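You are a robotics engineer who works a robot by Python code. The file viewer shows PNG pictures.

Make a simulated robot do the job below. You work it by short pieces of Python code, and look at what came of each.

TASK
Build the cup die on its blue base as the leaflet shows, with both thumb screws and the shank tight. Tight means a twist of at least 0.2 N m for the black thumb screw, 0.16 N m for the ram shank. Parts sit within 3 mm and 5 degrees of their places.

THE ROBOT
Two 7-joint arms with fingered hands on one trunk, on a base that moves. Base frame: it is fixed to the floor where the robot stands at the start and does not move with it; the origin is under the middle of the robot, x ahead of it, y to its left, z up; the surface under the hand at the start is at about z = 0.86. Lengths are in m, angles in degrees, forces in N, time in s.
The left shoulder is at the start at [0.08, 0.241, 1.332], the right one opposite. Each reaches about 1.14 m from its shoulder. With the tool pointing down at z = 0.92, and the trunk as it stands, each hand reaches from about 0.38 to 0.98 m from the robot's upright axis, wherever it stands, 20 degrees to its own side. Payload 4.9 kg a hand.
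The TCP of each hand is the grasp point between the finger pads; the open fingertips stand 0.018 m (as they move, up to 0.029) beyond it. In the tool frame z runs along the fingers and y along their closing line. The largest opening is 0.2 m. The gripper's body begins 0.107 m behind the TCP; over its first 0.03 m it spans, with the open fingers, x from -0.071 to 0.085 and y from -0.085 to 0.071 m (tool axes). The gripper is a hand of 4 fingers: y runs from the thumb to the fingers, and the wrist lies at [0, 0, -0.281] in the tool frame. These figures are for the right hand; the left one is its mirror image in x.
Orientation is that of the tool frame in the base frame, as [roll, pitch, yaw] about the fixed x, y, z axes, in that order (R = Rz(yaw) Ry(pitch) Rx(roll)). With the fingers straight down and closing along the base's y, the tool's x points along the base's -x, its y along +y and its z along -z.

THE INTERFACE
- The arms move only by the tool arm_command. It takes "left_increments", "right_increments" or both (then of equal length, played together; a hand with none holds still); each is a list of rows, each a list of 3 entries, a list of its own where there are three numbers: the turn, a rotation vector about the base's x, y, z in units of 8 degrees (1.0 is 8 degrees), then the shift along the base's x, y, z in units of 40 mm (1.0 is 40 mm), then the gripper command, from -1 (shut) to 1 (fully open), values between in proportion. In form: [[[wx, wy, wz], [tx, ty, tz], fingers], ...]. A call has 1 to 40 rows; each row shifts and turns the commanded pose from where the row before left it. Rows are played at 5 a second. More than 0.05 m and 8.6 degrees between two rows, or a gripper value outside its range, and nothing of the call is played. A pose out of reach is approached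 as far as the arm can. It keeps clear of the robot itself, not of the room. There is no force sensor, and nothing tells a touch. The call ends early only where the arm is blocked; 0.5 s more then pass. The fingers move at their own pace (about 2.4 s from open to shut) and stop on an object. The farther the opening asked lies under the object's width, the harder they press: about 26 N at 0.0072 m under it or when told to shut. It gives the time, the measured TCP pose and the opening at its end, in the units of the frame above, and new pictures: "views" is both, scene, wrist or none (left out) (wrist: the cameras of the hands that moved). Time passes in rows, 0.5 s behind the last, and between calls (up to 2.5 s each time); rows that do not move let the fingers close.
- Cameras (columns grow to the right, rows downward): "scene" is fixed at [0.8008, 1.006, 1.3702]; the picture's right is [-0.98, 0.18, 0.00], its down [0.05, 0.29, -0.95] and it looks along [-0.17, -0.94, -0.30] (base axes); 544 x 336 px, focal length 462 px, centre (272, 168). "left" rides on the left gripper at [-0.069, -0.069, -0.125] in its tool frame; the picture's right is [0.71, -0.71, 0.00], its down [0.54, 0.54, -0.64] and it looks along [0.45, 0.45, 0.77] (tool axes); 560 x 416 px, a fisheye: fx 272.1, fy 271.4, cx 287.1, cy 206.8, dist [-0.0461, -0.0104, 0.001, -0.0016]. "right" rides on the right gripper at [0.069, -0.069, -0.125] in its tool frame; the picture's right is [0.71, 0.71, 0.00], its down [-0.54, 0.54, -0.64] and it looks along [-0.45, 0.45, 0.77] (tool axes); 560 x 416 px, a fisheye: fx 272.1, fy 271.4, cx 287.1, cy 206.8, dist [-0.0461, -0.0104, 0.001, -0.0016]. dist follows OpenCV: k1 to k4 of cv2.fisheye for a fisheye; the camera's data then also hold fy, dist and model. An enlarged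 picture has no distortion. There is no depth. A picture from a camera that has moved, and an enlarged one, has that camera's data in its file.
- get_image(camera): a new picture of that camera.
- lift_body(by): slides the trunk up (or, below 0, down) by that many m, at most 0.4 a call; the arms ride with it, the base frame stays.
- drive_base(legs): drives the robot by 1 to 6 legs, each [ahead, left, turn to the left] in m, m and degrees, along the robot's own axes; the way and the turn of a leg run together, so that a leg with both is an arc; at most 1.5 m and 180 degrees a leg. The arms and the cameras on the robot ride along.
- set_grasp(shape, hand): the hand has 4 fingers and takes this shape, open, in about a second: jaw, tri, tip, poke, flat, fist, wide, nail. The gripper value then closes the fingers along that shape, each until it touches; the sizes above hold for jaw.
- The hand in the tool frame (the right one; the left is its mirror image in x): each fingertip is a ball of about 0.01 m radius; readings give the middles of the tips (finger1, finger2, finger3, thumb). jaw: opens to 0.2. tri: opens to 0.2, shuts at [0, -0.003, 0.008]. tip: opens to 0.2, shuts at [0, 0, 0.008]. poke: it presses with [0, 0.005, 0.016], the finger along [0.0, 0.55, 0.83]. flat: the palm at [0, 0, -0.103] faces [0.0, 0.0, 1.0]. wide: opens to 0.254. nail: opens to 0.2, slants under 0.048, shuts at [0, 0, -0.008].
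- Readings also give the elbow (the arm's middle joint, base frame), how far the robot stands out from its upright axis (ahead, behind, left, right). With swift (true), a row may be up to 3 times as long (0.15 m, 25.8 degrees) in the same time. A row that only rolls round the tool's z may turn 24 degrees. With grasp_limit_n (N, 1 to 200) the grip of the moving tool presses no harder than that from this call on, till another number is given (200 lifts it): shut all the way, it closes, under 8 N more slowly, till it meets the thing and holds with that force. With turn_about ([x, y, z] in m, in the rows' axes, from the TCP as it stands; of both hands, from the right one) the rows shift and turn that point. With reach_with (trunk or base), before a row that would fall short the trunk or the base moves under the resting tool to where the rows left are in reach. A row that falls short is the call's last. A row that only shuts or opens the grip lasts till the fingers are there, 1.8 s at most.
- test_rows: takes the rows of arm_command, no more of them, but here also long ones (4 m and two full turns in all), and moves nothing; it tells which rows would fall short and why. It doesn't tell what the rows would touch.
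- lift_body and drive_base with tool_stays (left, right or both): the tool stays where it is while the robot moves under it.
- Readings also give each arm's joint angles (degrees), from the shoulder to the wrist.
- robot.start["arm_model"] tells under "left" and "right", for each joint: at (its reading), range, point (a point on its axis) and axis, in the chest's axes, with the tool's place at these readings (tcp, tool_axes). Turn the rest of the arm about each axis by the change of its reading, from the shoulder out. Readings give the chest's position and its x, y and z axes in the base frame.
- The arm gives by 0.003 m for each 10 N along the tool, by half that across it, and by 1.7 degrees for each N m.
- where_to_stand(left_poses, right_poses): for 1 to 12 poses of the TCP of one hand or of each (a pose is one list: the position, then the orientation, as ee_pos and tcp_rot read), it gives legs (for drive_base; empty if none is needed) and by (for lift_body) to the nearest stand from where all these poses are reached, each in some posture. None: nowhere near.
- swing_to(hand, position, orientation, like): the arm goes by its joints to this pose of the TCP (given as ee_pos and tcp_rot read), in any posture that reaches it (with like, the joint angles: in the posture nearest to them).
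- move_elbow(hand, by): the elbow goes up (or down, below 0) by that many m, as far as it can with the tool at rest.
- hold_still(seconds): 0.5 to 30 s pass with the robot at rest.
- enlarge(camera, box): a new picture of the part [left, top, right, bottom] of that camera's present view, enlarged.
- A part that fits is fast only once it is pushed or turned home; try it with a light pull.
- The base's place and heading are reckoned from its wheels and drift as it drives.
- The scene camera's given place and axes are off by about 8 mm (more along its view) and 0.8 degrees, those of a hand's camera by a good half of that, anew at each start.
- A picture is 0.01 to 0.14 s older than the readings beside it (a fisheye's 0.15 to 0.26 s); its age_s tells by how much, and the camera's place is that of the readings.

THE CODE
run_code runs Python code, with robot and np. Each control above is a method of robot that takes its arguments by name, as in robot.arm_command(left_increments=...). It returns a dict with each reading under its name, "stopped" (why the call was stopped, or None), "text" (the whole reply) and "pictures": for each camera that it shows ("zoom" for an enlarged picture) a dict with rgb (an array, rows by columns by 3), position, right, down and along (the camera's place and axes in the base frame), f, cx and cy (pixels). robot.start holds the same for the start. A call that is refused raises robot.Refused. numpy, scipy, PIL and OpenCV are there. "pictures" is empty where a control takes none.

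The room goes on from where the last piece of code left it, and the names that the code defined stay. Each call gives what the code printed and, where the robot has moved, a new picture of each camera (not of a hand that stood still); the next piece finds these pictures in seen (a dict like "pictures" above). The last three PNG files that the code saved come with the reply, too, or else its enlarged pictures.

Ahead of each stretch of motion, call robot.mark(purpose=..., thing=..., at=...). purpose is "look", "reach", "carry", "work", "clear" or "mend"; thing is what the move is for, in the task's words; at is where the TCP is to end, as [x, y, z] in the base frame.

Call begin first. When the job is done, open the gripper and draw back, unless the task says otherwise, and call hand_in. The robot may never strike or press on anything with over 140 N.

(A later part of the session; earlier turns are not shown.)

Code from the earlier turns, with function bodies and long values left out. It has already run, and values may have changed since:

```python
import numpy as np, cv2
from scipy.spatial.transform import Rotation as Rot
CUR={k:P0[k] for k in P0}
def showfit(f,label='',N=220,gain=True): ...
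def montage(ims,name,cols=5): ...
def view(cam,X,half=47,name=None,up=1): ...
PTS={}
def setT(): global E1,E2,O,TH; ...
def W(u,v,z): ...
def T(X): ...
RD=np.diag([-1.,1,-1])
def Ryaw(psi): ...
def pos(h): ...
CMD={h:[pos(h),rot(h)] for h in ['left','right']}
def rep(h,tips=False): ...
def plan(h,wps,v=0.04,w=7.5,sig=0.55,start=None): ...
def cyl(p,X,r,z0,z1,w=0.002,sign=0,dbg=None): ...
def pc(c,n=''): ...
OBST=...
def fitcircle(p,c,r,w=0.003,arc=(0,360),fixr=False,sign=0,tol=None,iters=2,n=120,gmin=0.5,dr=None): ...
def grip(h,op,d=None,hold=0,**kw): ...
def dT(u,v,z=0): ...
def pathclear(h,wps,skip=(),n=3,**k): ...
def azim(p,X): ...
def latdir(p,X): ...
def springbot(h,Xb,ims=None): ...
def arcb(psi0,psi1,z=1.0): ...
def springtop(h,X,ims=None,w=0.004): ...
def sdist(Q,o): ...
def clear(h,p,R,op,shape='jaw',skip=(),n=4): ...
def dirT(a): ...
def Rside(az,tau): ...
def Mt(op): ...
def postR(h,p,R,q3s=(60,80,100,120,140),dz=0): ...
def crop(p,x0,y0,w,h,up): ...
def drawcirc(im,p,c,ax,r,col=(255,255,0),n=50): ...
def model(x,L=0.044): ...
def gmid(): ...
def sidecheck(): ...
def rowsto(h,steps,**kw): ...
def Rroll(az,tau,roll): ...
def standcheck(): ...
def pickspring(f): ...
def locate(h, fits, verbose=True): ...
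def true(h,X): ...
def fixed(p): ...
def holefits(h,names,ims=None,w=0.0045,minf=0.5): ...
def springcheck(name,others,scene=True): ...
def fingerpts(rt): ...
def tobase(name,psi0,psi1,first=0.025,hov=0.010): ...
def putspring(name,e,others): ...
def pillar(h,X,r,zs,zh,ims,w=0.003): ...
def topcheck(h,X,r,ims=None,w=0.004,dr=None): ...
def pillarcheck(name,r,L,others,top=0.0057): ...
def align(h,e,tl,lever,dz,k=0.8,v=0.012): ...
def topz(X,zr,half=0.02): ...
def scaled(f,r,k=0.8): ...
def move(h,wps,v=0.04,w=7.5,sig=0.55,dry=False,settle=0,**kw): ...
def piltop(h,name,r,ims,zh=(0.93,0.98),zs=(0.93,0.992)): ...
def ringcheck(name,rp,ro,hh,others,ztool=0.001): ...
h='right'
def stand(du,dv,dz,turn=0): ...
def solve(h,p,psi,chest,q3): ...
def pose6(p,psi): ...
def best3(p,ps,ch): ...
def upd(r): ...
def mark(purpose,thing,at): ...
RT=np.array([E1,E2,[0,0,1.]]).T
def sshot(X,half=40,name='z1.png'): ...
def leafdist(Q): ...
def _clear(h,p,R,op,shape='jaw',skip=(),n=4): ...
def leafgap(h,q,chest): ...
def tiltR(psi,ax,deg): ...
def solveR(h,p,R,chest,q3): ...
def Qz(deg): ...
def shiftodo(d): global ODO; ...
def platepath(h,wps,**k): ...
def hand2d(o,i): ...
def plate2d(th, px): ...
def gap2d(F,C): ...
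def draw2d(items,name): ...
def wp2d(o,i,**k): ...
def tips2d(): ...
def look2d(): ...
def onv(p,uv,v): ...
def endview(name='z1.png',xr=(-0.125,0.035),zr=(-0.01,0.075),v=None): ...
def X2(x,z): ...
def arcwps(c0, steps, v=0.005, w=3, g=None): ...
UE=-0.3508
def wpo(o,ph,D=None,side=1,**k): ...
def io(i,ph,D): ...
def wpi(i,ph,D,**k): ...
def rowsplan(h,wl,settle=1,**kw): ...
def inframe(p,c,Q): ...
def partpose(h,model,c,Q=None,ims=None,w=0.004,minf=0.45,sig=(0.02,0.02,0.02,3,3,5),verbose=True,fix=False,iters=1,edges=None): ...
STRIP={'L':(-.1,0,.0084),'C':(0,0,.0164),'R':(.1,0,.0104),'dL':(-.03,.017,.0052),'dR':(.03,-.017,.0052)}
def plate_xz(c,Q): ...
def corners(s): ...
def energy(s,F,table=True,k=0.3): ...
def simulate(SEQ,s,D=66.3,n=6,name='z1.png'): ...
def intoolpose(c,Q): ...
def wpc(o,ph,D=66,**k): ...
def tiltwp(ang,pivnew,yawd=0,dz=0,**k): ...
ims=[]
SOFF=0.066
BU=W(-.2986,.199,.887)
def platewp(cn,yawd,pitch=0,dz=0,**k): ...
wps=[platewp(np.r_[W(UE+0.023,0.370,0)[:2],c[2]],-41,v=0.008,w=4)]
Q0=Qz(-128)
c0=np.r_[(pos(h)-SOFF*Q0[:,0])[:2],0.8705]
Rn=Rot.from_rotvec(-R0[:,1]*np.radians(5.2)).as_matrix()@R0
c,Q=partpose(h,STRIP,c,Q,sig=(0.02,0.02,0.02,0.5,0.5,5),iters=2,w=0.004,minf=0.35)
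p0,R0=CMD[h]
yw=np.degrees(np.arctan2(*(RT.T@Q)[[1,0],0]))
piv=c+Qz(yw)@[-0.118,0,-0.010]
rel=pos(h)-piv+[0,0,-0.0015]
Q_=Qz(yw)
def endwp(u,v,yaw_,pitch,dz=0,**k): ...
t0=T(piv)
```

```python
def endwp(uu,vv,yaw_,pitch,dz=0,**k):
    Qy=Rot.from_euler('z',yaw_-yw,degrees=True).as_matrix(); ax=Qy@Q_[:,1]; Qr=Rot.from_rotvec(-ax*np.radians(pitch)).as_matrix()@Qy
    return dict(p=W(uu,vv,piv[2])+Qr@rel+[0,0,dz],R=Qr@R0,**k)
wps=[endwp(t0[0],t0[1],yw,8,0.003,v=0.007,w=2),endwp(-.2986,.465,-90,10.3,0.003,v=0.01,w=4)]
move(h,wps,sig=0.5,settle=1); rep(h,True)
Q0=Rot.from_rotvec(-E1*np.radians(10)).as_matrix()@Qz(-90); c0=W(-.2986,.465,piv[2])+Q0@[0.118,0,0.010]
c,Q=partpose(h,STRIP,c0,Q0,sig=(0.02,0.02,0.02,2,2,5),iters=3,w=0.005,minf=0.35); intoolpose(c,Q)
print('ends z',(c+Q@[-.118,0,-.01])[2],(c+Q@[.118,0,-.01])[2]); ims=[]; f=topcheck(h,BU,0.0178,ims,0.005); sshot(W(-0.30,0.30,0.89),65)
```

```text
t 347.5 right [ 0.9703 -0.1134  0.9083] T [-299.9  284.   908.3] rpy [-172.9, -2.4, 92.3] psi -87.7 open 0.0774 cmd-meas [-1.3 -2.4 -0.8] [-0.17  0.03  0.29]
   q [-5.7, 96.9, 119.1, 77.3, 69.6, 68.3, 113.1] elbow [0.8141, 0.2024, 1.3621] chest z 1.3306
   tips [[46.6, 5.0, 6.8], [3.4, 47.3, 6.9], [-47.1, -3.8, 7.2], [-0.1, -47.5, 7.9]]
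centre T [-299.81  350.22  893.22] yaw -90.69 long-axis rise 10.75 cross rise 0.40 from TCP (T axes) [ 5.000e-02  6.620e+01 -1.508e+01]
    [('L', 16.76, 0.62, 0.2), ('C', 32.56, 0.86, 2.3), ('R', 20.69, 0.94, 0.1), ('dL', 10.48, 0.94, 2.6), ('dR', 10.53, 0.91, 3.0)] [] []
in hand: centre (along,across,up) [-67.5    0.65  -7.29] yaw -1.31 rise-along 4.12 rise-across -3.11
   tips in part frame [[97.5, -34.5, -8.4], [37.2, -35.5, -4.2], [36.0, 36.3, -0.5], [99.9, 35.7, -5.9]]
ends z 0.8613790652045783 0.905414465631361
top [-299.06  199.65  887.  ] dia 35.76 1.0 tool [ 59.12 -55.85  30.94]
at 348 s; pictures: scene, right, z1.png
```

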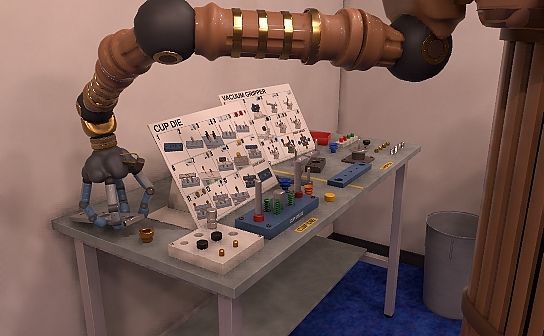

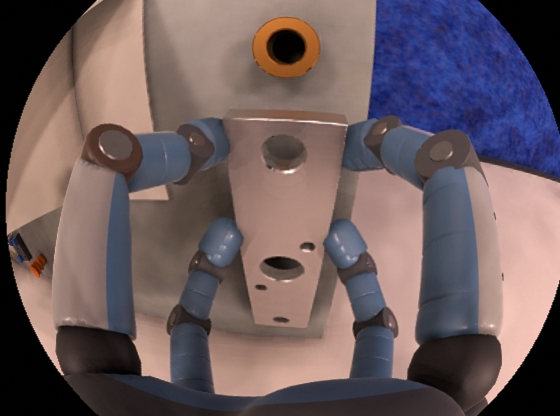

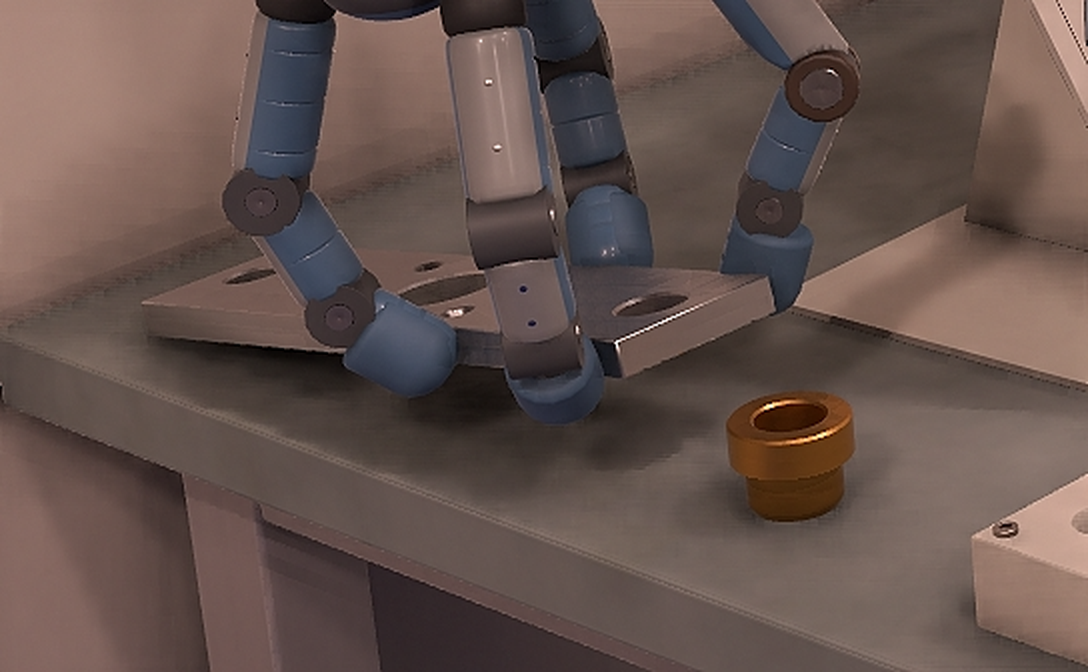

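```python
wps=[endwp(-.2976,.386,-89.5,10.3,0.003,v=0.012),endwp(-.2976,.386,-89.5,8.6,0.0,v=0.003,w=0.8)]
move(h,wps,sig=0.45,settle=1); rep(h,True)
Q0=Rot.from_rotvec(-E1*np.radians(8.9)).as_matrix()@Qz(-90.2); c0=W(-.2986,.387,piv[2])+Q0@[0.118,0,0.010]
c,Q=partpose(h,STRIP,c0,Q0,sig=(0.02,0.02,0.02,2,2,5),iters=3,w=0.005,minf=0.35); intoolpose(c,Q)
print('ends z',(c+Q@[-.118,0,-.01])[2],(c+Q@[.118,0,-.01])[2]); sshot(W(-0.30,0.24,0.885),55)
```

```text
t 350.4 right [ 0.9106 -0.06    0.9044] T [-297.3  204.   904.4] rpy [-173.8, -1.1, 93.0] psi -87.0 open 0.078 cmd-meas [-1.4 -2.3 -5.2] [-0.08 -0.25  0.12]
   q [-14.3, 100.4, 120.5, 94.9, 74.5, 61.6, 104.6] elbow [0.8034, 0.2698, 1.3895] chest z 1.3309
   tips [[46.6, 5.0, 6.8], [3.4, 47.3, 6.9], [-46.5, -2.8, 6.7], [-0.1, -46.9, 8.1]]
centre T [-298.19  270.7   891.45] yaw -90.07 long-axis rise 9.54 cross rise 0.72 from TCP (T axes) [ -0.88  66.74 -12.95]
    [('L', 16.78, 0.62, 0.2), ('C', 32.44, 0.82, 2.2), ('R', 20.64, 0.98, 0.1), ('dL', 10.48, 0.88, 2.4), ('dR', 10.53, 0.92, 2.9)] [] []
in hand: centre (along,across,up) [-67.64   0.46  -6.94] yaw -1.30 rise-along 4.47 rise-across -3.03
   tips in part frame [[97.6, -34.3, -9.3], [37.3, -35.3, -4.8], [35.9, 35.3, -0.7], [99.6, 35.5, -7.1]]
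ends z 0.8620389108982478 0.9011384988154106
at 350 s; pictures: scene, right, z1.png
```

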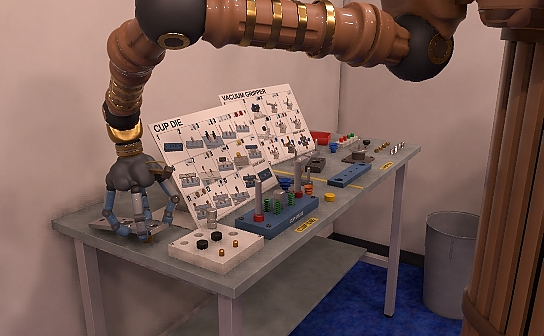

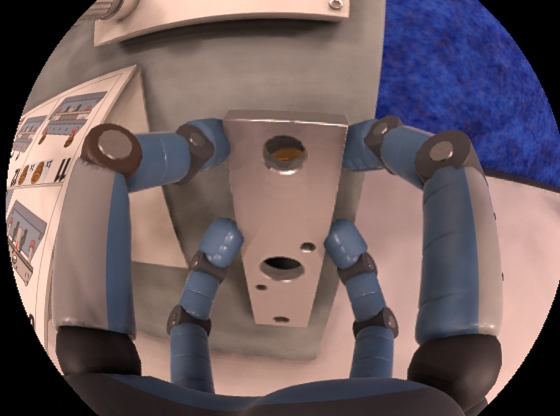

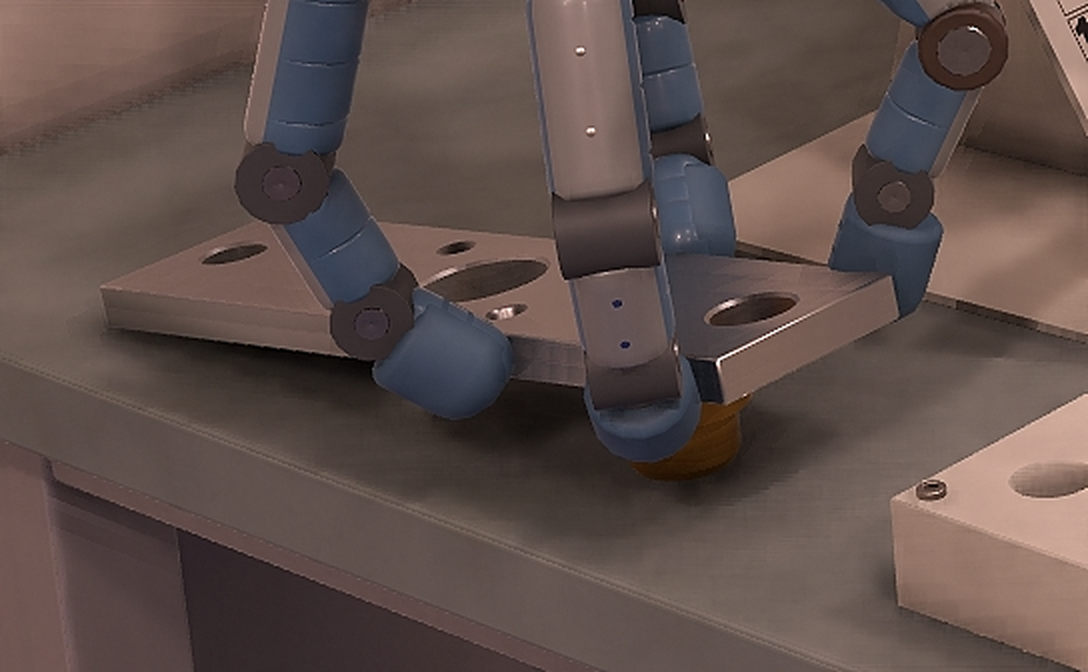

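```python
grip(h,0.102,grasp_limit_n=200); rep(h,True)
c,Q=partpose(h,STRIP,c,Q,sig=(0.02,0.02,0.02,2,2,5),iters=2,w=0.004,minf=0.35)
yw=np.degrees(np.arctan2(*(RT.T@Q)[[1,0],0])); pit=np.degrees(np.arcsin(Q[2,0]))-0.2
Qt=Rot.from_rotvec(-E1*np.radians(pit)).as_matrix(); Rg=Qt@Ryaw(yw+1.4); Qp=Qt@Qz(yw)
wps=[dict(p=c+Qp@[0.03,0,0.002],R=Rg,v=0.012,w=2.5),dict(p=c+Qp@[0.0,0,-0.002]+[0,0,-0.001],v=0.008)]
move(h,wps,sig=0.45,settle=1); rep(h,True)
c,Q=partpose(h,STRIP,c,Q,sig=(0.02,0.02,0.02,2,2,5),iters=2,w=0.004,minf=0.35); intoolpose(c,Q); tips2d(); sshot(W(-0.30,0.26,0.885),55)
```

```text
t 351.7 right [ 0.9094 -0.0604  0.9009] T [-296.2  203.4  900.9] rpy [-173.9, -0.9, 93.0] psi -87.0 open 0.102 cmd-meas [-0.2 -1.9 -1.7] [ 0.11 -0.14  0.12]
   q [-14.1, 100.8, 121.3, 95.1, 73.9, 60.5, 104.8] elbow [0.8069, 0.2713, 1.3923] chest z 1.329
   tips [[60.6, 0.1, 8.6], [1.0, 61.4, 7.7], [-61.3, 0.2, 7.9], [0.5, -60.6, 9.4]]
centre T [-296.94  271.49  891.29] yaw -90.25 long-axis rise 9.53 cross rise 0.45 from TCP (T axes) [-0.75 68.13 -9.61]
    [('L', 16.79, 0.62, 0.3), ('C', 32.37, 0.82, 2.2), ('R', 20.57, 0.97, 0.1), ('dL', 10.51, 0.88, 2.3), ('dR', 10.52, 0.88, 2.9)] [] []
t 353.9 right [ 0.9589 -0.1038  0.8895] T [-298.9  269.1  889.5] rpy [-173.3, -6.2, 90.9] psi -89.1 open 0.1023 cmd-meas [ 0.1 -2.8 -1.2] [ 0.36 -0.04 -0.14]
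   q [-3.9, 96.6, 121.5, 77.6, 71.0, 69.4, 112.2] elbow [0.8132, 0.1892, 1.3601] chest z 1.3283
   tips [[60.6, 0.1, 8.6], [0.4, 61.2, 7.8], [-61.3, 0.2, 7.9], [0.2, -60.7, 7.6]]
centre T [-297.82  272.83  889.3 ] yaw -90.18 long-axis rise 8.99 cross rise 2.08 from TCP (T axes) [ 1.12  3.69 -0.2 ]
    [('L', 16.17, 0.65, 0.8), ('C', 32.06, 0.57, 2.3), ('R', 20.9, 0.62, 0.6), ('dL', 10.46, 0.89, 0.6), ('dR', 10.21, 0.54, 2.0)] [] []
in hand: centre (along,across,up) [-3.68  1.11  0.39] yaw -0.05 rise-along -0.12 rise-across 1.77
   tips in part frame [[46.5, -44.2, -7.5], [-39.3, -44.9, -6.9], [-39.8, 41.8, -9.7], [46.7, 41.4, -9.2]]
tips x,z,v [[-8.9, 27.0, 225.6], [-8.4, 14.2, 310.4], [-95.2, 14.6, 310.8], [-94.6, 28.6, 225.4]]
at 354 s; pictures: scene, right, z1.png
```

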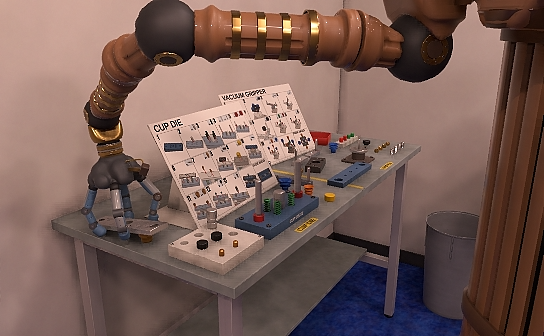

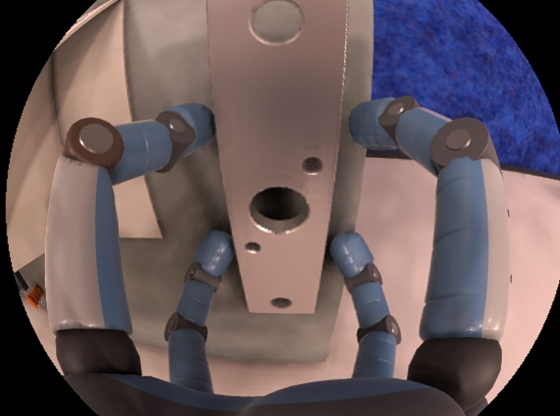

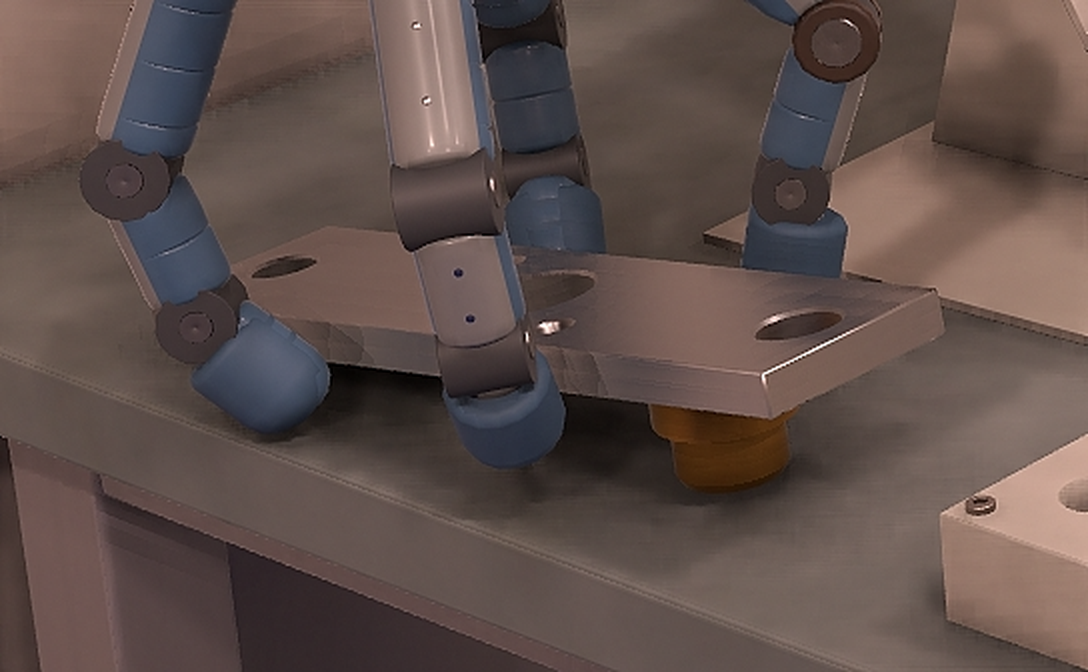

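```python
grip(h,0.05,d=dT(0.0006,0.0026,-0.0022),hold=2,grasp_limit_n=22); rep(h,True)
c,Q=partpose(h,STRIP,c,Q,sig=(0.02,0.02,0.02,2,1,5),iters=3,w=0.004,minf=0.35); intoolpose(c,Q); sshot(W(-0.30,0.26,0.885),55)
```

```text
t 356.4 right [ 0.9599 -0.1069  0.8866] T [-297.4  272.   886.6] rpy [-173.3, -6.2, 90.9] psi -89.1 open 0.081 cmd-meas [ 0.6 -2.  -0.5] [ 0.36 -0.04 -0.14]
   q [-3.6, 96.2, 121.6, 77.1, 71.2, 69.3, 112.4] elbow [0.816, 0.1876, 1.3564] chest z 1.3283
   tips [[46.5, 4.1, 7.3], [4.3, 46.3, 6.5], [-46.8, -3.5, 5.1], [-0.1, -49.5, 7.2]]
centre T [-298.    274.3   889.92] yaw -90.99 long-axis rise 8.88 cross rise 2.08 from TCP (T axes) [-0.62  2.3   3.32]
    [('L', 16.19, 0.67, 0.7), ('C', 32.29, 0.62, 1.8), ('R', 20.84, 0.64, 0.4), ('dL', 10.48, 0.9, 0.6), ('dR', 10.19, 0.53, 1.9)] [] []
in hand: centre (along,across,up) [-1.74 -0.6   3.65] yaw -0.86 rise-along -0.23 rise-across 1.64
   tips in part frame [[32.3, -35.0, -9.8], [-27.4, -35.9, -9.2], [-29.4, 35.5, -9.9], [36.2, 35.9, -11.7]]
at 356 s; pictures: scene, right, z1.png
```

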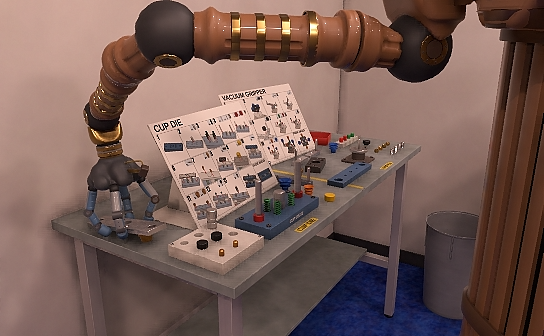

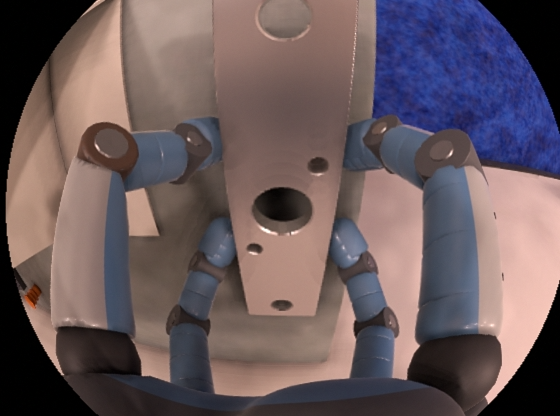

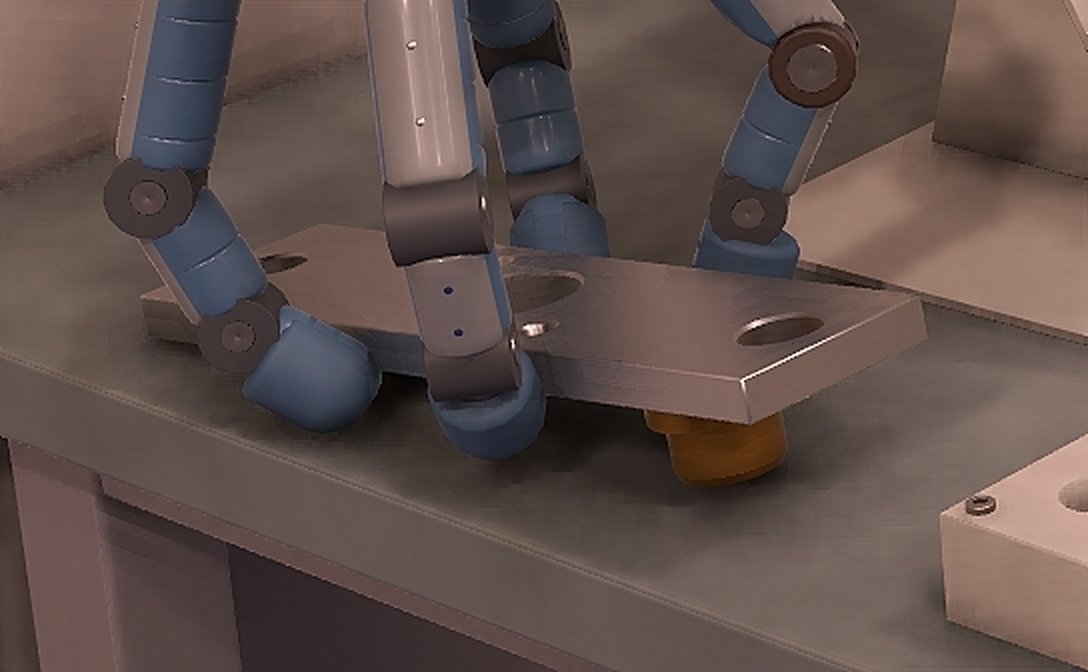

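```python
mark('carry','steel stripper plate',W(0,0,0.932))
p0=CMD[h][0].copy()
move(h,[dict(d=[0,0,0.008],v=0.005),dict(p=p0+dT(0.006,0,0.036),psi=-88.6,v=0.008,w=2.5)],sig=0.5,settle=1); rep(h,True)
c,Q=partpose(h,STRIP,pos(h)+dT(0,0.0017,0.002),Qz(-90.8),sig=(0.02,0.02,0.02,2,2,5),iters=3,w=0.005,minf=0.35); intoolpose(c,Q)
r=upd(robot.hold_still(seconds=1.0)); CUR[h]=robot.get_image(camera=h)['pictures'][h]
ims=[]; c,Q=partpose(h,STRIP,c,Q,ims=ims,sig=(0.02,0.02,0.02,2,2,5),iters=2,w=0.003,minf=0.35); intoolpose(c,Q); montage(ims,'z2.png'); sshot(W(-0.30,0.26,0.90),55)
```

```text
t 358.9 right [ 0.9561 -0.1112  0.9231] T [-291.6  272.2  923.1] rpy [-179.7, -0.2, 91.1] psi -88.9 open 0.0809 cmd-meas [ 0.2 -2.  -1. ] [-0.19 -0.3   0.3 ]
   q [-8.6, 101.4, 119.9, 88.6, 76.2, 61.3, 105.2] elbow [0.8116, 0.2227, 1.3987] chest z 1.3297
   tips [[46.5, 4.1, 7.3], [3.8, 47.9, 8.0], [-46.8, -3.1, 7.6], [-0.1, -49.5, 7.2]]
centre T [-292.81  274.37  926.41] yaw -90.69 long-axis rise 0.51 cross rise 1.55 from TCP (T axes) [-1.16  2.15  3.31]
    [('L', 16.08, 0.7, 0.5), ('C', 32.81, 0.66, 1.6), ('R', 20.77, 0.53, 0.1), ('dL', 10.49, 0.95, 1.2), ('dR', 10.21, 0.61, 1.7)] [] []
in hand: centre (along,across,up) [-2.12 -1.17  3.32] yaw -0.43 rise-along 0.16 rise-across 1.48
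   tips in part frame [[32.3, -34.6, -9.8], [-28.8, -35.9, -10.3], [-29.1, 35.9, -11.8], [36.8, 36.2, -11.6]]
centre T [-294.    274.77  927.17] yaw -90.65 long-axis rise 0.51 cross rise 1.62 from TCP (T axes) [-1.15  2.17  3.37]
    [('L', 15.87, 0.68, 0.6), ('C', 32.75, 0.57, 1.7), ('R', 20.96, 0.53, 0.1), ('dL', 10.46, 0.97, 1.4), ('dR', 10.24, 0.59, 1.6)] [] []
in hand: centre (along,across,up) [-2.15 -1.16  3.39] yaw -0.39 rise-along 0.16 rise-across 1.55
   tips in part frame [[32.3, -34.7, -9.8], [-28.8, -35.9, -10.3], [-29.4, 36.6, -11.1], [36.8, 36.2, -11.7]]
at 360 s; pictures: scene, right, z2.png, z1.png
```

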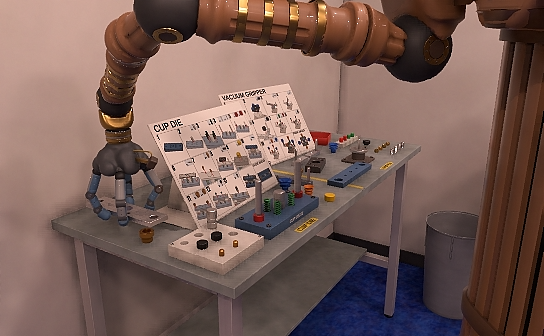

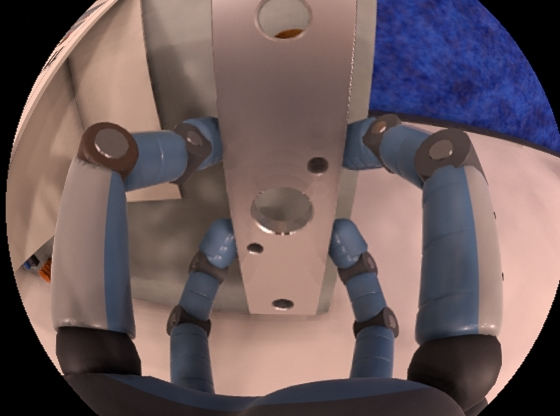

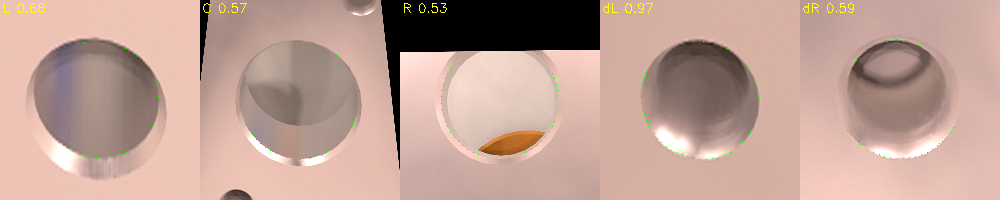

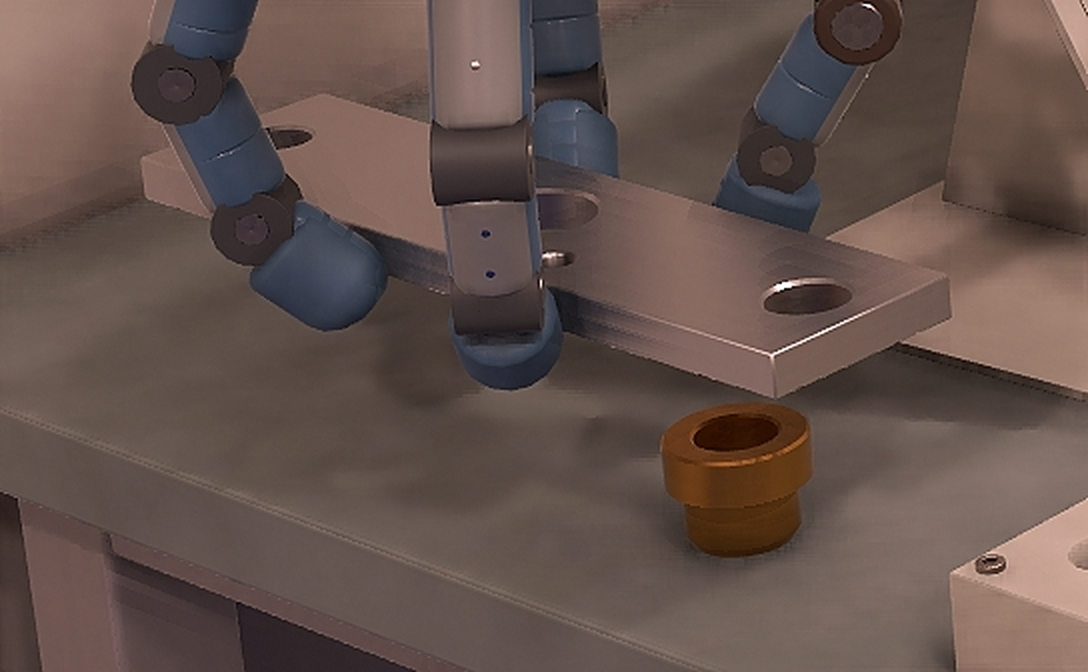

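```python
w1=[dict(p=W(-.290,.235,.955),v=0.02),dict(p=W(-.285,.15,1.0),v=0.02)]
w2=[dict(p=W(-.262,.08,1.028),psi=-70,v=0.022,w=6),dict(p=W(-.17,.02,1.036),psi=-22,v=0.022,w=6.5),dict(p=W(-.05,0.003,1.036),psi=1.8,v=0.022,w=6),dict(p=W(0.0,0.001,1.03),v=0.016),dict(p=W(0.0,0.001,1.012),v=0.008)]
def heldclear(h,wps,L=.118,Wd=.029,z0=-.008,**k):
    _,out=plan(h,wps,**k); s=np.linspace(-1,1,25); B=np.concatenate([np.c_[s*L,0*s+a*Wd] for a in (-1,0,1)]); res={}
    for p,R,g in out:
        a=np.radians(np.degrees(np.arctan2(*(R@RD.T)[[1,0],0]))-1.4); P=T(p)[:2]+B@np.array([[np.cos(a),np.sin(a)],[-np.sin(a),np.cos(a)]]); P=np.c_[P,0*P[:,0]+p[2]+z0]
        res['leaflet']=min(res.get('leaflet',9),leafdist(P)[0].min())
        for k_,o in OBST.items(): res[k_]=min(res.get(k_,9),sdist(P,o).min())
    print('held',[(k_,round(float(v)*1e3,1)) for k_,v in sorted(res.items(),key=lambda x:x[1])[:5]])
pathclear(h,w1+w2,n=5,sig=0.7); heldclear(h,w1+w2,sig=0.7); move(h,w1+w2,sig=0.7,dry=True)
move(h,w1,sig=0.7,settle=1); rep(h,True)
c,Q=partpose(h,STRIP,pos(h)+dT(-0.001,0.002,0.003),Q,sig=(0.02,0.02,0.02,2,2,5),iters=3,w=0.005,minf=0.35); intoolpose(c,Q)
```

```text
clear [(21.6, 'pilL', 'f2'), (24.1, 'leaflet', 'palm'), (32.3, 'bush1', 'f1'), (47.4, 'table', 'f1'), (53.5, 'pilR', 'f1')]
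held [('pilR', 6.0), ('pilL', 6.0), ('bush1', 31.7), ('tray', 56.4), ('table', 57.9)]
31 every row is in reach
t 362.5 right [ 0.8645 -0.0291  1.0009] T [-287.9  149.3 1000.9] rpy [-179.9, -0.1, 91.2] psi -88.8 open 0.0805 cmd-meas [-1.4 -2.6 -0.9] [-0.1 -0.1  0.2]
   q [-24.6, 107.7, 110.3, 113.1, 80.6, 65.1, 95.3] elbow [0.7748, 0.3405, 1.4543] chest z 1.3305
   tips [[46.5, 4.1, 7.3], [3.5, 47.6, 6.8], [-47.5, -3.3, 6.8], [-0.1, -49.5, 7.2]]
centre T [-288.85  151.66 1003.93] yaw -90.74 long-axis rise 0.68 cross rise 1.37 from TCP (T axes) [-0.99  2.39  3.03]
    [('L', 16.1, 0.72, 0.3), ('C', 32.84, 0.6, 1.6), ('R', 20.8, 0.8, 0.1), ('dL', 10.5, 0.97, 1.5), ('dR', 10.23, 0.67, 1.6)] [] []
in hand: centre (along,across,up) [-2.38 -1.    3.03] yaw -0.58 rise-along 0.54 rise-across 1.37
   tips in part frame [[32.6, -34.7, -9.8], [-28.5, -35.6, -8.7], [-29.3, 36.4, -10.4], [36.8, 36.2, -11.5]]
at 362 s; pictures: scene, right, 1209_zoom.png, 1210_zoom.png, 1211_zoom.png
```

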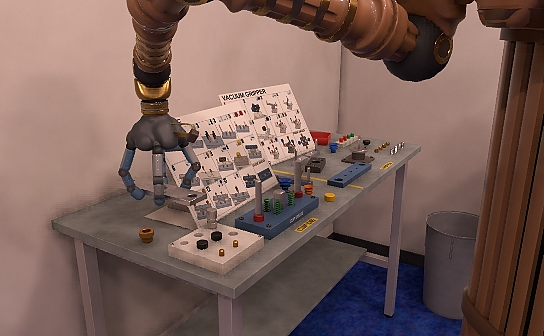

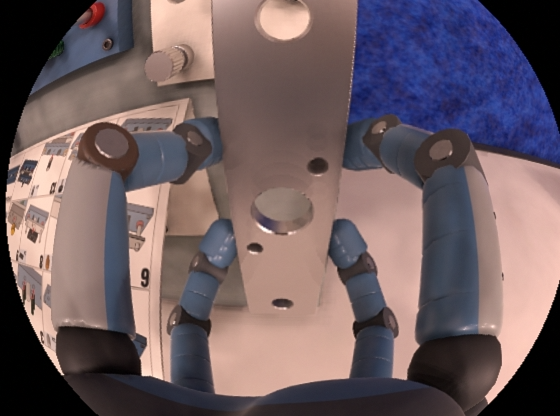

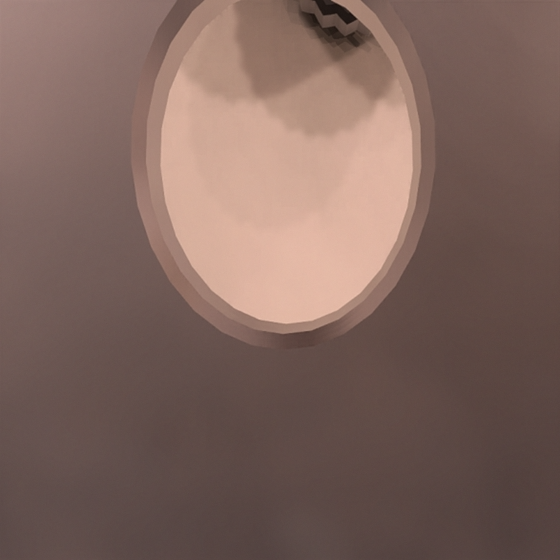

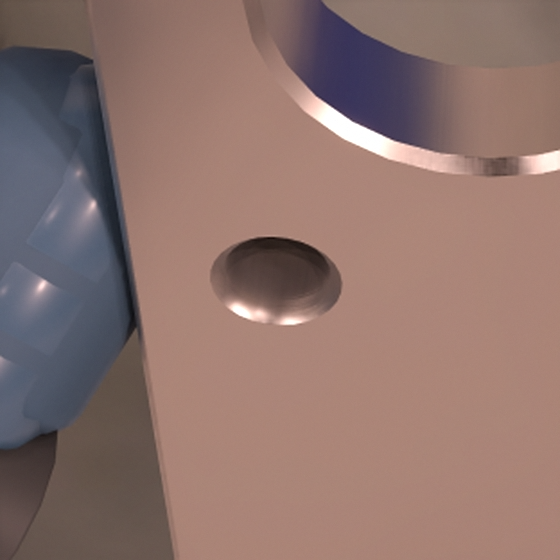

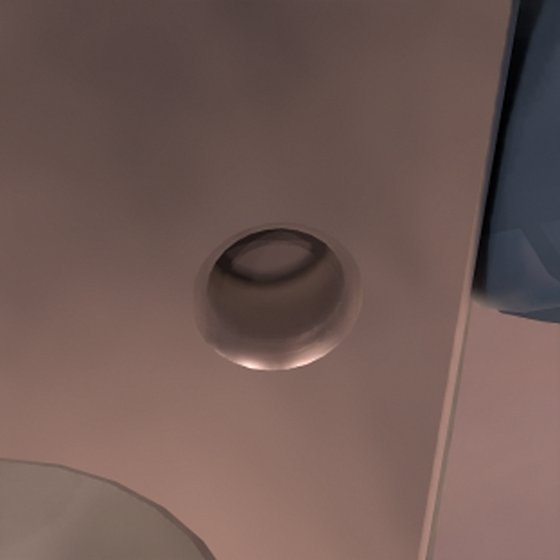

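```python
w2=[dict(p=W(-.262,.08,1.03),psi=-70,v=0.025,w=7),dict(p=W(-.17,.02,1.038),psi=-22,v=0.025,w=7.5),dict(p=W(-.04,0.003,1.038),psi=2.0,v=0.027,w=7),dict(p=W(0.003,0.001,1.03),v=0.016),dict(p=W(0.003,0.001,1.015),v=0.008)]
move(h,w2,sig=0.7,settle=1); rep(h,True)
ims=[]; c,Q=partpose(h,STRIP,pos(h)+dT(-0.0025,-0.001,0.002),Rot.from_rotvec(-E2*np.radians(1)).as_matrix()@Qz(0),ims=ims,sig=(0.02,0.02,0.02,2,2,5),iters=3,w=0.005,minf=0.35); intoolpose(c,Q)
sshot(W(0,0,0.99),62,'z2.png'); ims=[view(h,W(0.1,0,0.998),45)['rgb'],view(h,W(-0.1,0,0.998),25)['rgb']]; montage(ims,'z1.png')
```

```text
t 367.4 right [ 0.5551 -0.1351  1.0172] T [   2.4   -1.5 1017.2] rpy [179.9, -0.2, -178.0] psi 2.0 open 0.0804 cmd-meas [ 1.4 -2.2 -2.2] [-0.09 -0.2   0.  ]
   q [-1.1, 105.9, 103.5, 138.5, 89.1, 69.3, -47.6] elbow [0.8005, 0.1639, 1.4396] chest z 1.3303
   tips [[46.5, 4.1, 7.3], [3.5, 47.6, 6.8], [-47.5, -3.3, 6.8], [-0.1, -49.5, 7.2]]
centre T [-6.00000e-02 -2.22000e+00  1.01954e+03] yaw -0.06 long-axis rise 0.68 cross rise 0.58 from TCP (T axes) [-2.42 -0.71  2.34]
    [('L', 16.1, 0.67, 0.4), ('C', 32.93, 0.84, 2.3), ('R', 20.89, 0.71, 0.1), ('dL', 10.53, 0.88, 2.3), ('dR', 10.69, 0.89, 3.2)] [] []
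in hand: centre (along,across,up) [-2.43 -0.69  2.35] yaw -0.69 rise-along 0.61 rise-across 0.80
   tips in part frame [[32.7, -34.8, -9.5], [-28.4, -35.9, -8.3], [-29.4, 36.1, -9.3], [36.8, 36.1, -10.4]]
at 367 s; pictures: scene, right, z2.png, z1.png
```

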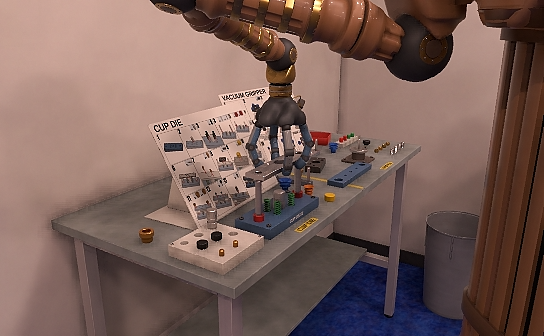

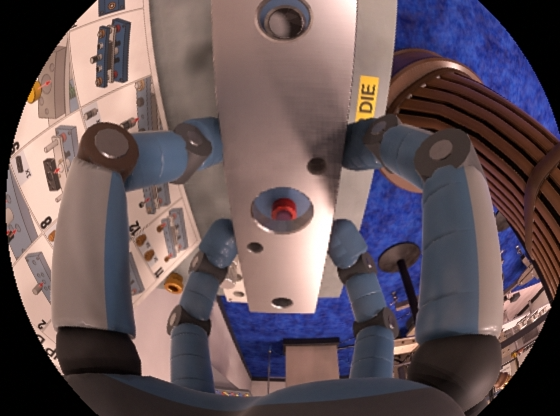

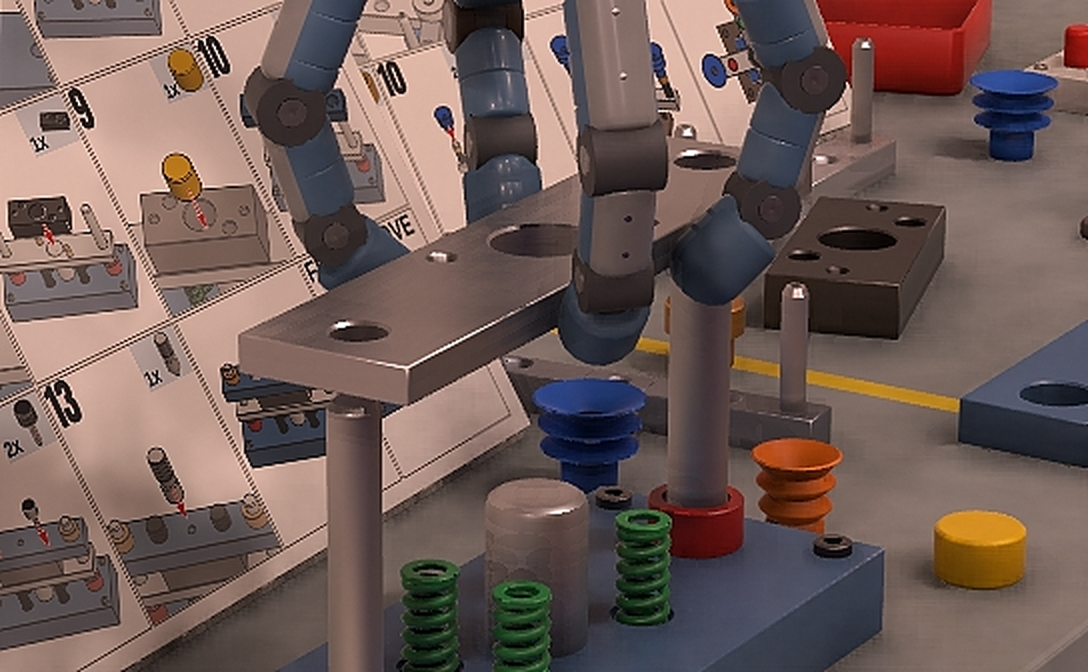

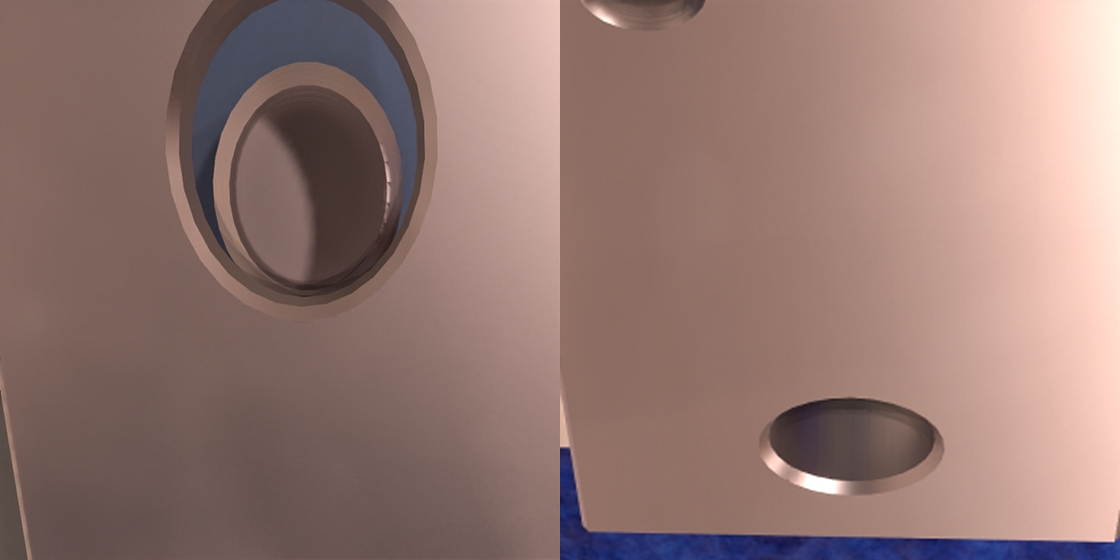

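```python
def platealign(c,Q,rL=.0084,rR=.0104,ztop=0.998,thick=0.010,showL=True):
    ims=[]; XR=W(0.1,0,ztop-0.002); p=view(h,XR,45); f=fitcircle(p,XR,0.010,0.005,dr=0.0004); ims.append(showfit(f,'pilR',230))
    hR_=c+Q@[.1,0,-thick]; eR=(T(hR_)-T(f['c']))[:2]*1e3; print('R pillar',(T(f['c'])*1e3).round(2),round(f['r']*2e3,2),round(f['frac'],2),'hole-pillar',eR.round(2),'bottom z',round(hR_[2],4))
    H=PTS['hL']; hL_=c+Q@[-.1,0,0]
    cs=cyl(view('scene',np.r_[H[:2],0.96],45),H,0.008,0.93,min(0.992,hL_[2]-0.022),0.002,dbg=ims); pc(cs,'scene L')
    ps=view('scene',hL_,22); g=fitcircle(ps,hL_+[0,0,0.001],rL+0.001,0.004,dr=0.0012); a=latdir(CUR['scene'],hL_)
    if g:
        ims.append(showfit(g,'holeL',230)); print('scene hole L',(T(g['c'])*1e3).round(2),round(g['r']*2e3,2),round(g['frac'],2),'lat vs nominal %.2f'%((g['c']-H)@a*1e3),'hand says %.2f'%((hL_-H)@a*1e3),'a_T',(RT.T@a).round(2))
    if showL:
        ch=cyl(view(h,np.r_[H[:2],0.92],40),H,0.008,0.910,0.93,0.004,dbg=ims); pc(ch,'hand L')
    print('hole L (hand)',(T(hL_)*1e3).round(2)); montage(ims,'z1.png'); return eR
eR=platealign(c,Q)
F=holefits(h,['lab']); print([( (T(f[1])-T(f[2]))*1e3).round(2).tolist() for f in F])
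```

```text
R pillar [ 97.72  -2.6  996.  ] 20.01 0.83 hole-pillar [2.33 0.38] bottom z 1.0107
scene L lat [0.15 0.02] dia [15.82 15.87] dDist 10.61 frac [0.88, 0.95] a_T [ 0.56 -0.83]
scene hole L [-101.35   -2.28 1019.36] 18.24 0.57 lat vs nominal 1.35 hand says 1.96 a_T [ 0.56 -0.83  0.  ]
hand L lat [-1.65 -1.75] dia [15.88 15.24] dDist 5.59 frac [0.3, 0.33] a_T [0.02 1.  ]
hole L (hand) [-100.05   -2.12 1018.36]
[]
at 367 s; pictures: z1.png
```

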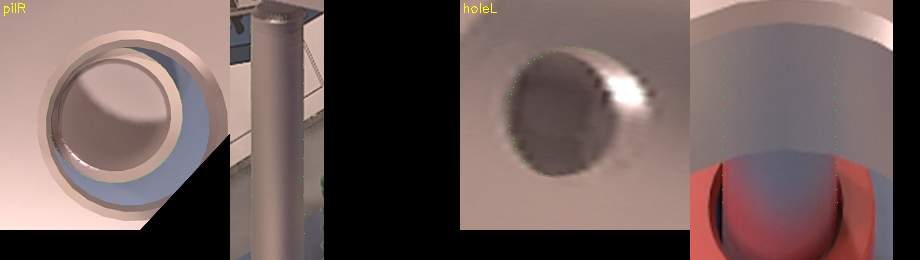

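```python
Rn=Rot.from_rotvec(E2*np.radians(0.6)).as_matrix()@CMD[h][1]
move(h,[dict(d=dT(-0.0020,0,-0.005),R=Rn,v=0.005),dict(d=[0,0,-0.004],v=0.004)],sig=0.3,settle=1); rep(h,True)
c,Q=partpose(h,STRIP,pos(h)+dT(-0.0024,-0.0007,0.002),Qz(0),sig=(0.02,0.02,0.02,2,2,5),iters=2,w=0.003,minf=0.35); intoolpose(c,Q)
eR=platealign(c,Q)
```

```text
t 368.7 right [ 0.5561 -0.1338  1.0076] T [ 7.0000e-01 -1.7000e+00  1.0076e+03] rpy [179.5, 0.3, -177.9] psi 2.1 open 0.0804 cmd-meas [ 1.8 -2.  -1.6] [-0.08 -0.13 -0.1 ]
   q [-0.6, 105.4, 104.9, 138.5, 90.6, 69.3, -48.3] elbow [0.8035, 0.1607, 1.438] chest z 1.3303
   tips [[46.5, 4.1, 7.3], [3.5, 47.6, 6.8], [-47.5, -3.3, 6.8], [-0.1, -49.5, 7.2]]
centre T [  -1.53   -2.36 1009.84] yaw 0.01 long-axis rise 0.10 cross rise 0.66 from TCP (T axes) [-2.27 -0.68  2.24]
    [('L', 16.18, 0.67, 0.4), ('C', 32.99, 0.84, 2.3), ('R', 20.83, 0.74, 0.1), ('dL', 10.54, 0.85, 2.3), ('dR', 10.69, 0.93, 3.2)] [] []
in hand: centre (along,across,up) [-2.3  -0.65  2.22] yaw -0.73 rise-along 0.67 rise-across 0.80
   tips in part frame [[32.6, -34.8, -9.4], [-28.5, -36.0, -8.2], [-29.5, 36.1, -9.2], [36.7, 36.1, -10.4]]
R pillar [ 98.13  -2.07 996.  ] 19.95 1.0 hole-pillar [ 0.36 -0.16] bottom z 1.0
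scene L lat [0.11 0.04] dia [15.82 15.94] dDist 8.41 frac [0.88, 1.0] a_T [ 0.56 -0.83]
scene hole L [-101.32   -1.64 1010.66] 18.53 0.64 lat vs nominal 0.84 hand says 1.33 a_T [ 0.56 -0.83  0.  ]
hand L None
hole L (hand) [-101.53   -2.37 1009.66]
at 369 s; pictures: scene, right, z1.png
```

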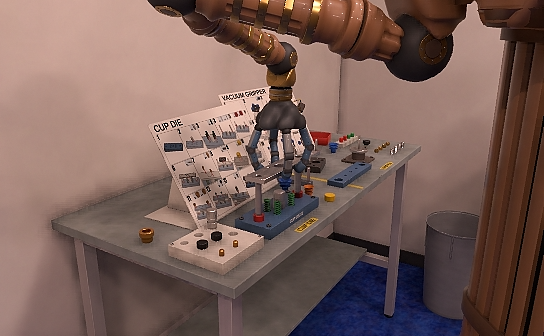

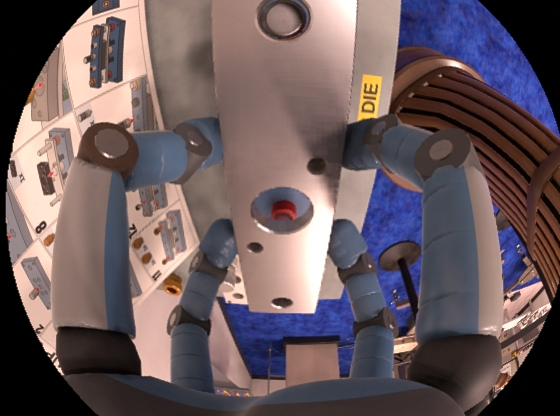

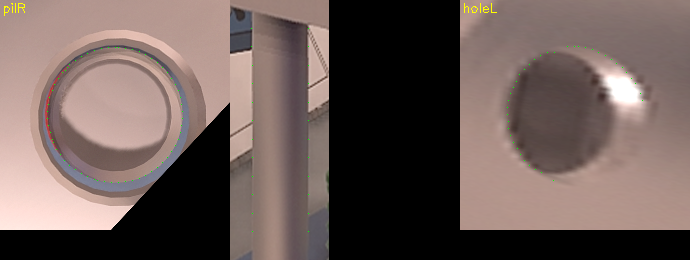

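```python
move(h,[dict(d=dT(0,0.0002,-0.008),v=0.004),dict(d=[0,0,-0.014],v=0.007)],sig=0.3,settle=0); rep(h,True)
c,Q=partpose(h,STRIP,pos(h)+dT(-0.0023,-0.0007,0.002),Qz(0),sig=(0.02,0.02,0.02,2,2,5),iters=2,w=0.003,minf=0.35); intoolpose(c,Q)
sshot(W(0,0,0.97),62,'z2.png')
```

```text
t 370.2 right [ 0.5573 -0.1322  0.9855] T [ -1.3  -1.9 985.5] rpy [179.5, 0.3, -177.9] psi 2.1 open 0.0804 cmd-meas [ 0.7 -3.8 -1.5] [-0.08 -0.13 -0.1 ]
   q [0.1, 103.7, 107.8, 138.1, 93.9, 68.6, -49.2] elbow [0.8032, 0.1547, 1.4235] chest z 1.3303
   tips [[46.5, 4.1, 7.3], [3.5, 47.6, 6.8], [-47.5, -3.3, 6.8], [-0.1, -49.5, 7.2]]
centre T [ -3.05  -2.46 988.4 ] yaw 0.12 long-axis rise -0.02 cross rise -0.43 from TCP (T axes) [-1.8  -0.54  2.9 ]
    [('L', 17.41, 0.58, 1.3), ('C', 32.51, 0.88, 2.3), ('R', 21.47, 0.78, 0.3), ('dL', 10.5, 0.84, 1.9), ('dR', 10.58, 0.92, 2.9)] [] []
in hand: centre (along,across,up) [-1.83 -0.53  2.88] yaw -0.62 rise-along 0.54 rise-across -0.28
   tips in part frame [[32.1, -34.9, -10.7], [-29.1, -35.9, -9.6], [-29.9, 36.2, -9.2], [36.3, 36.0, -10.3]]
at 370 s; pictures: scene, right, z2.png
```

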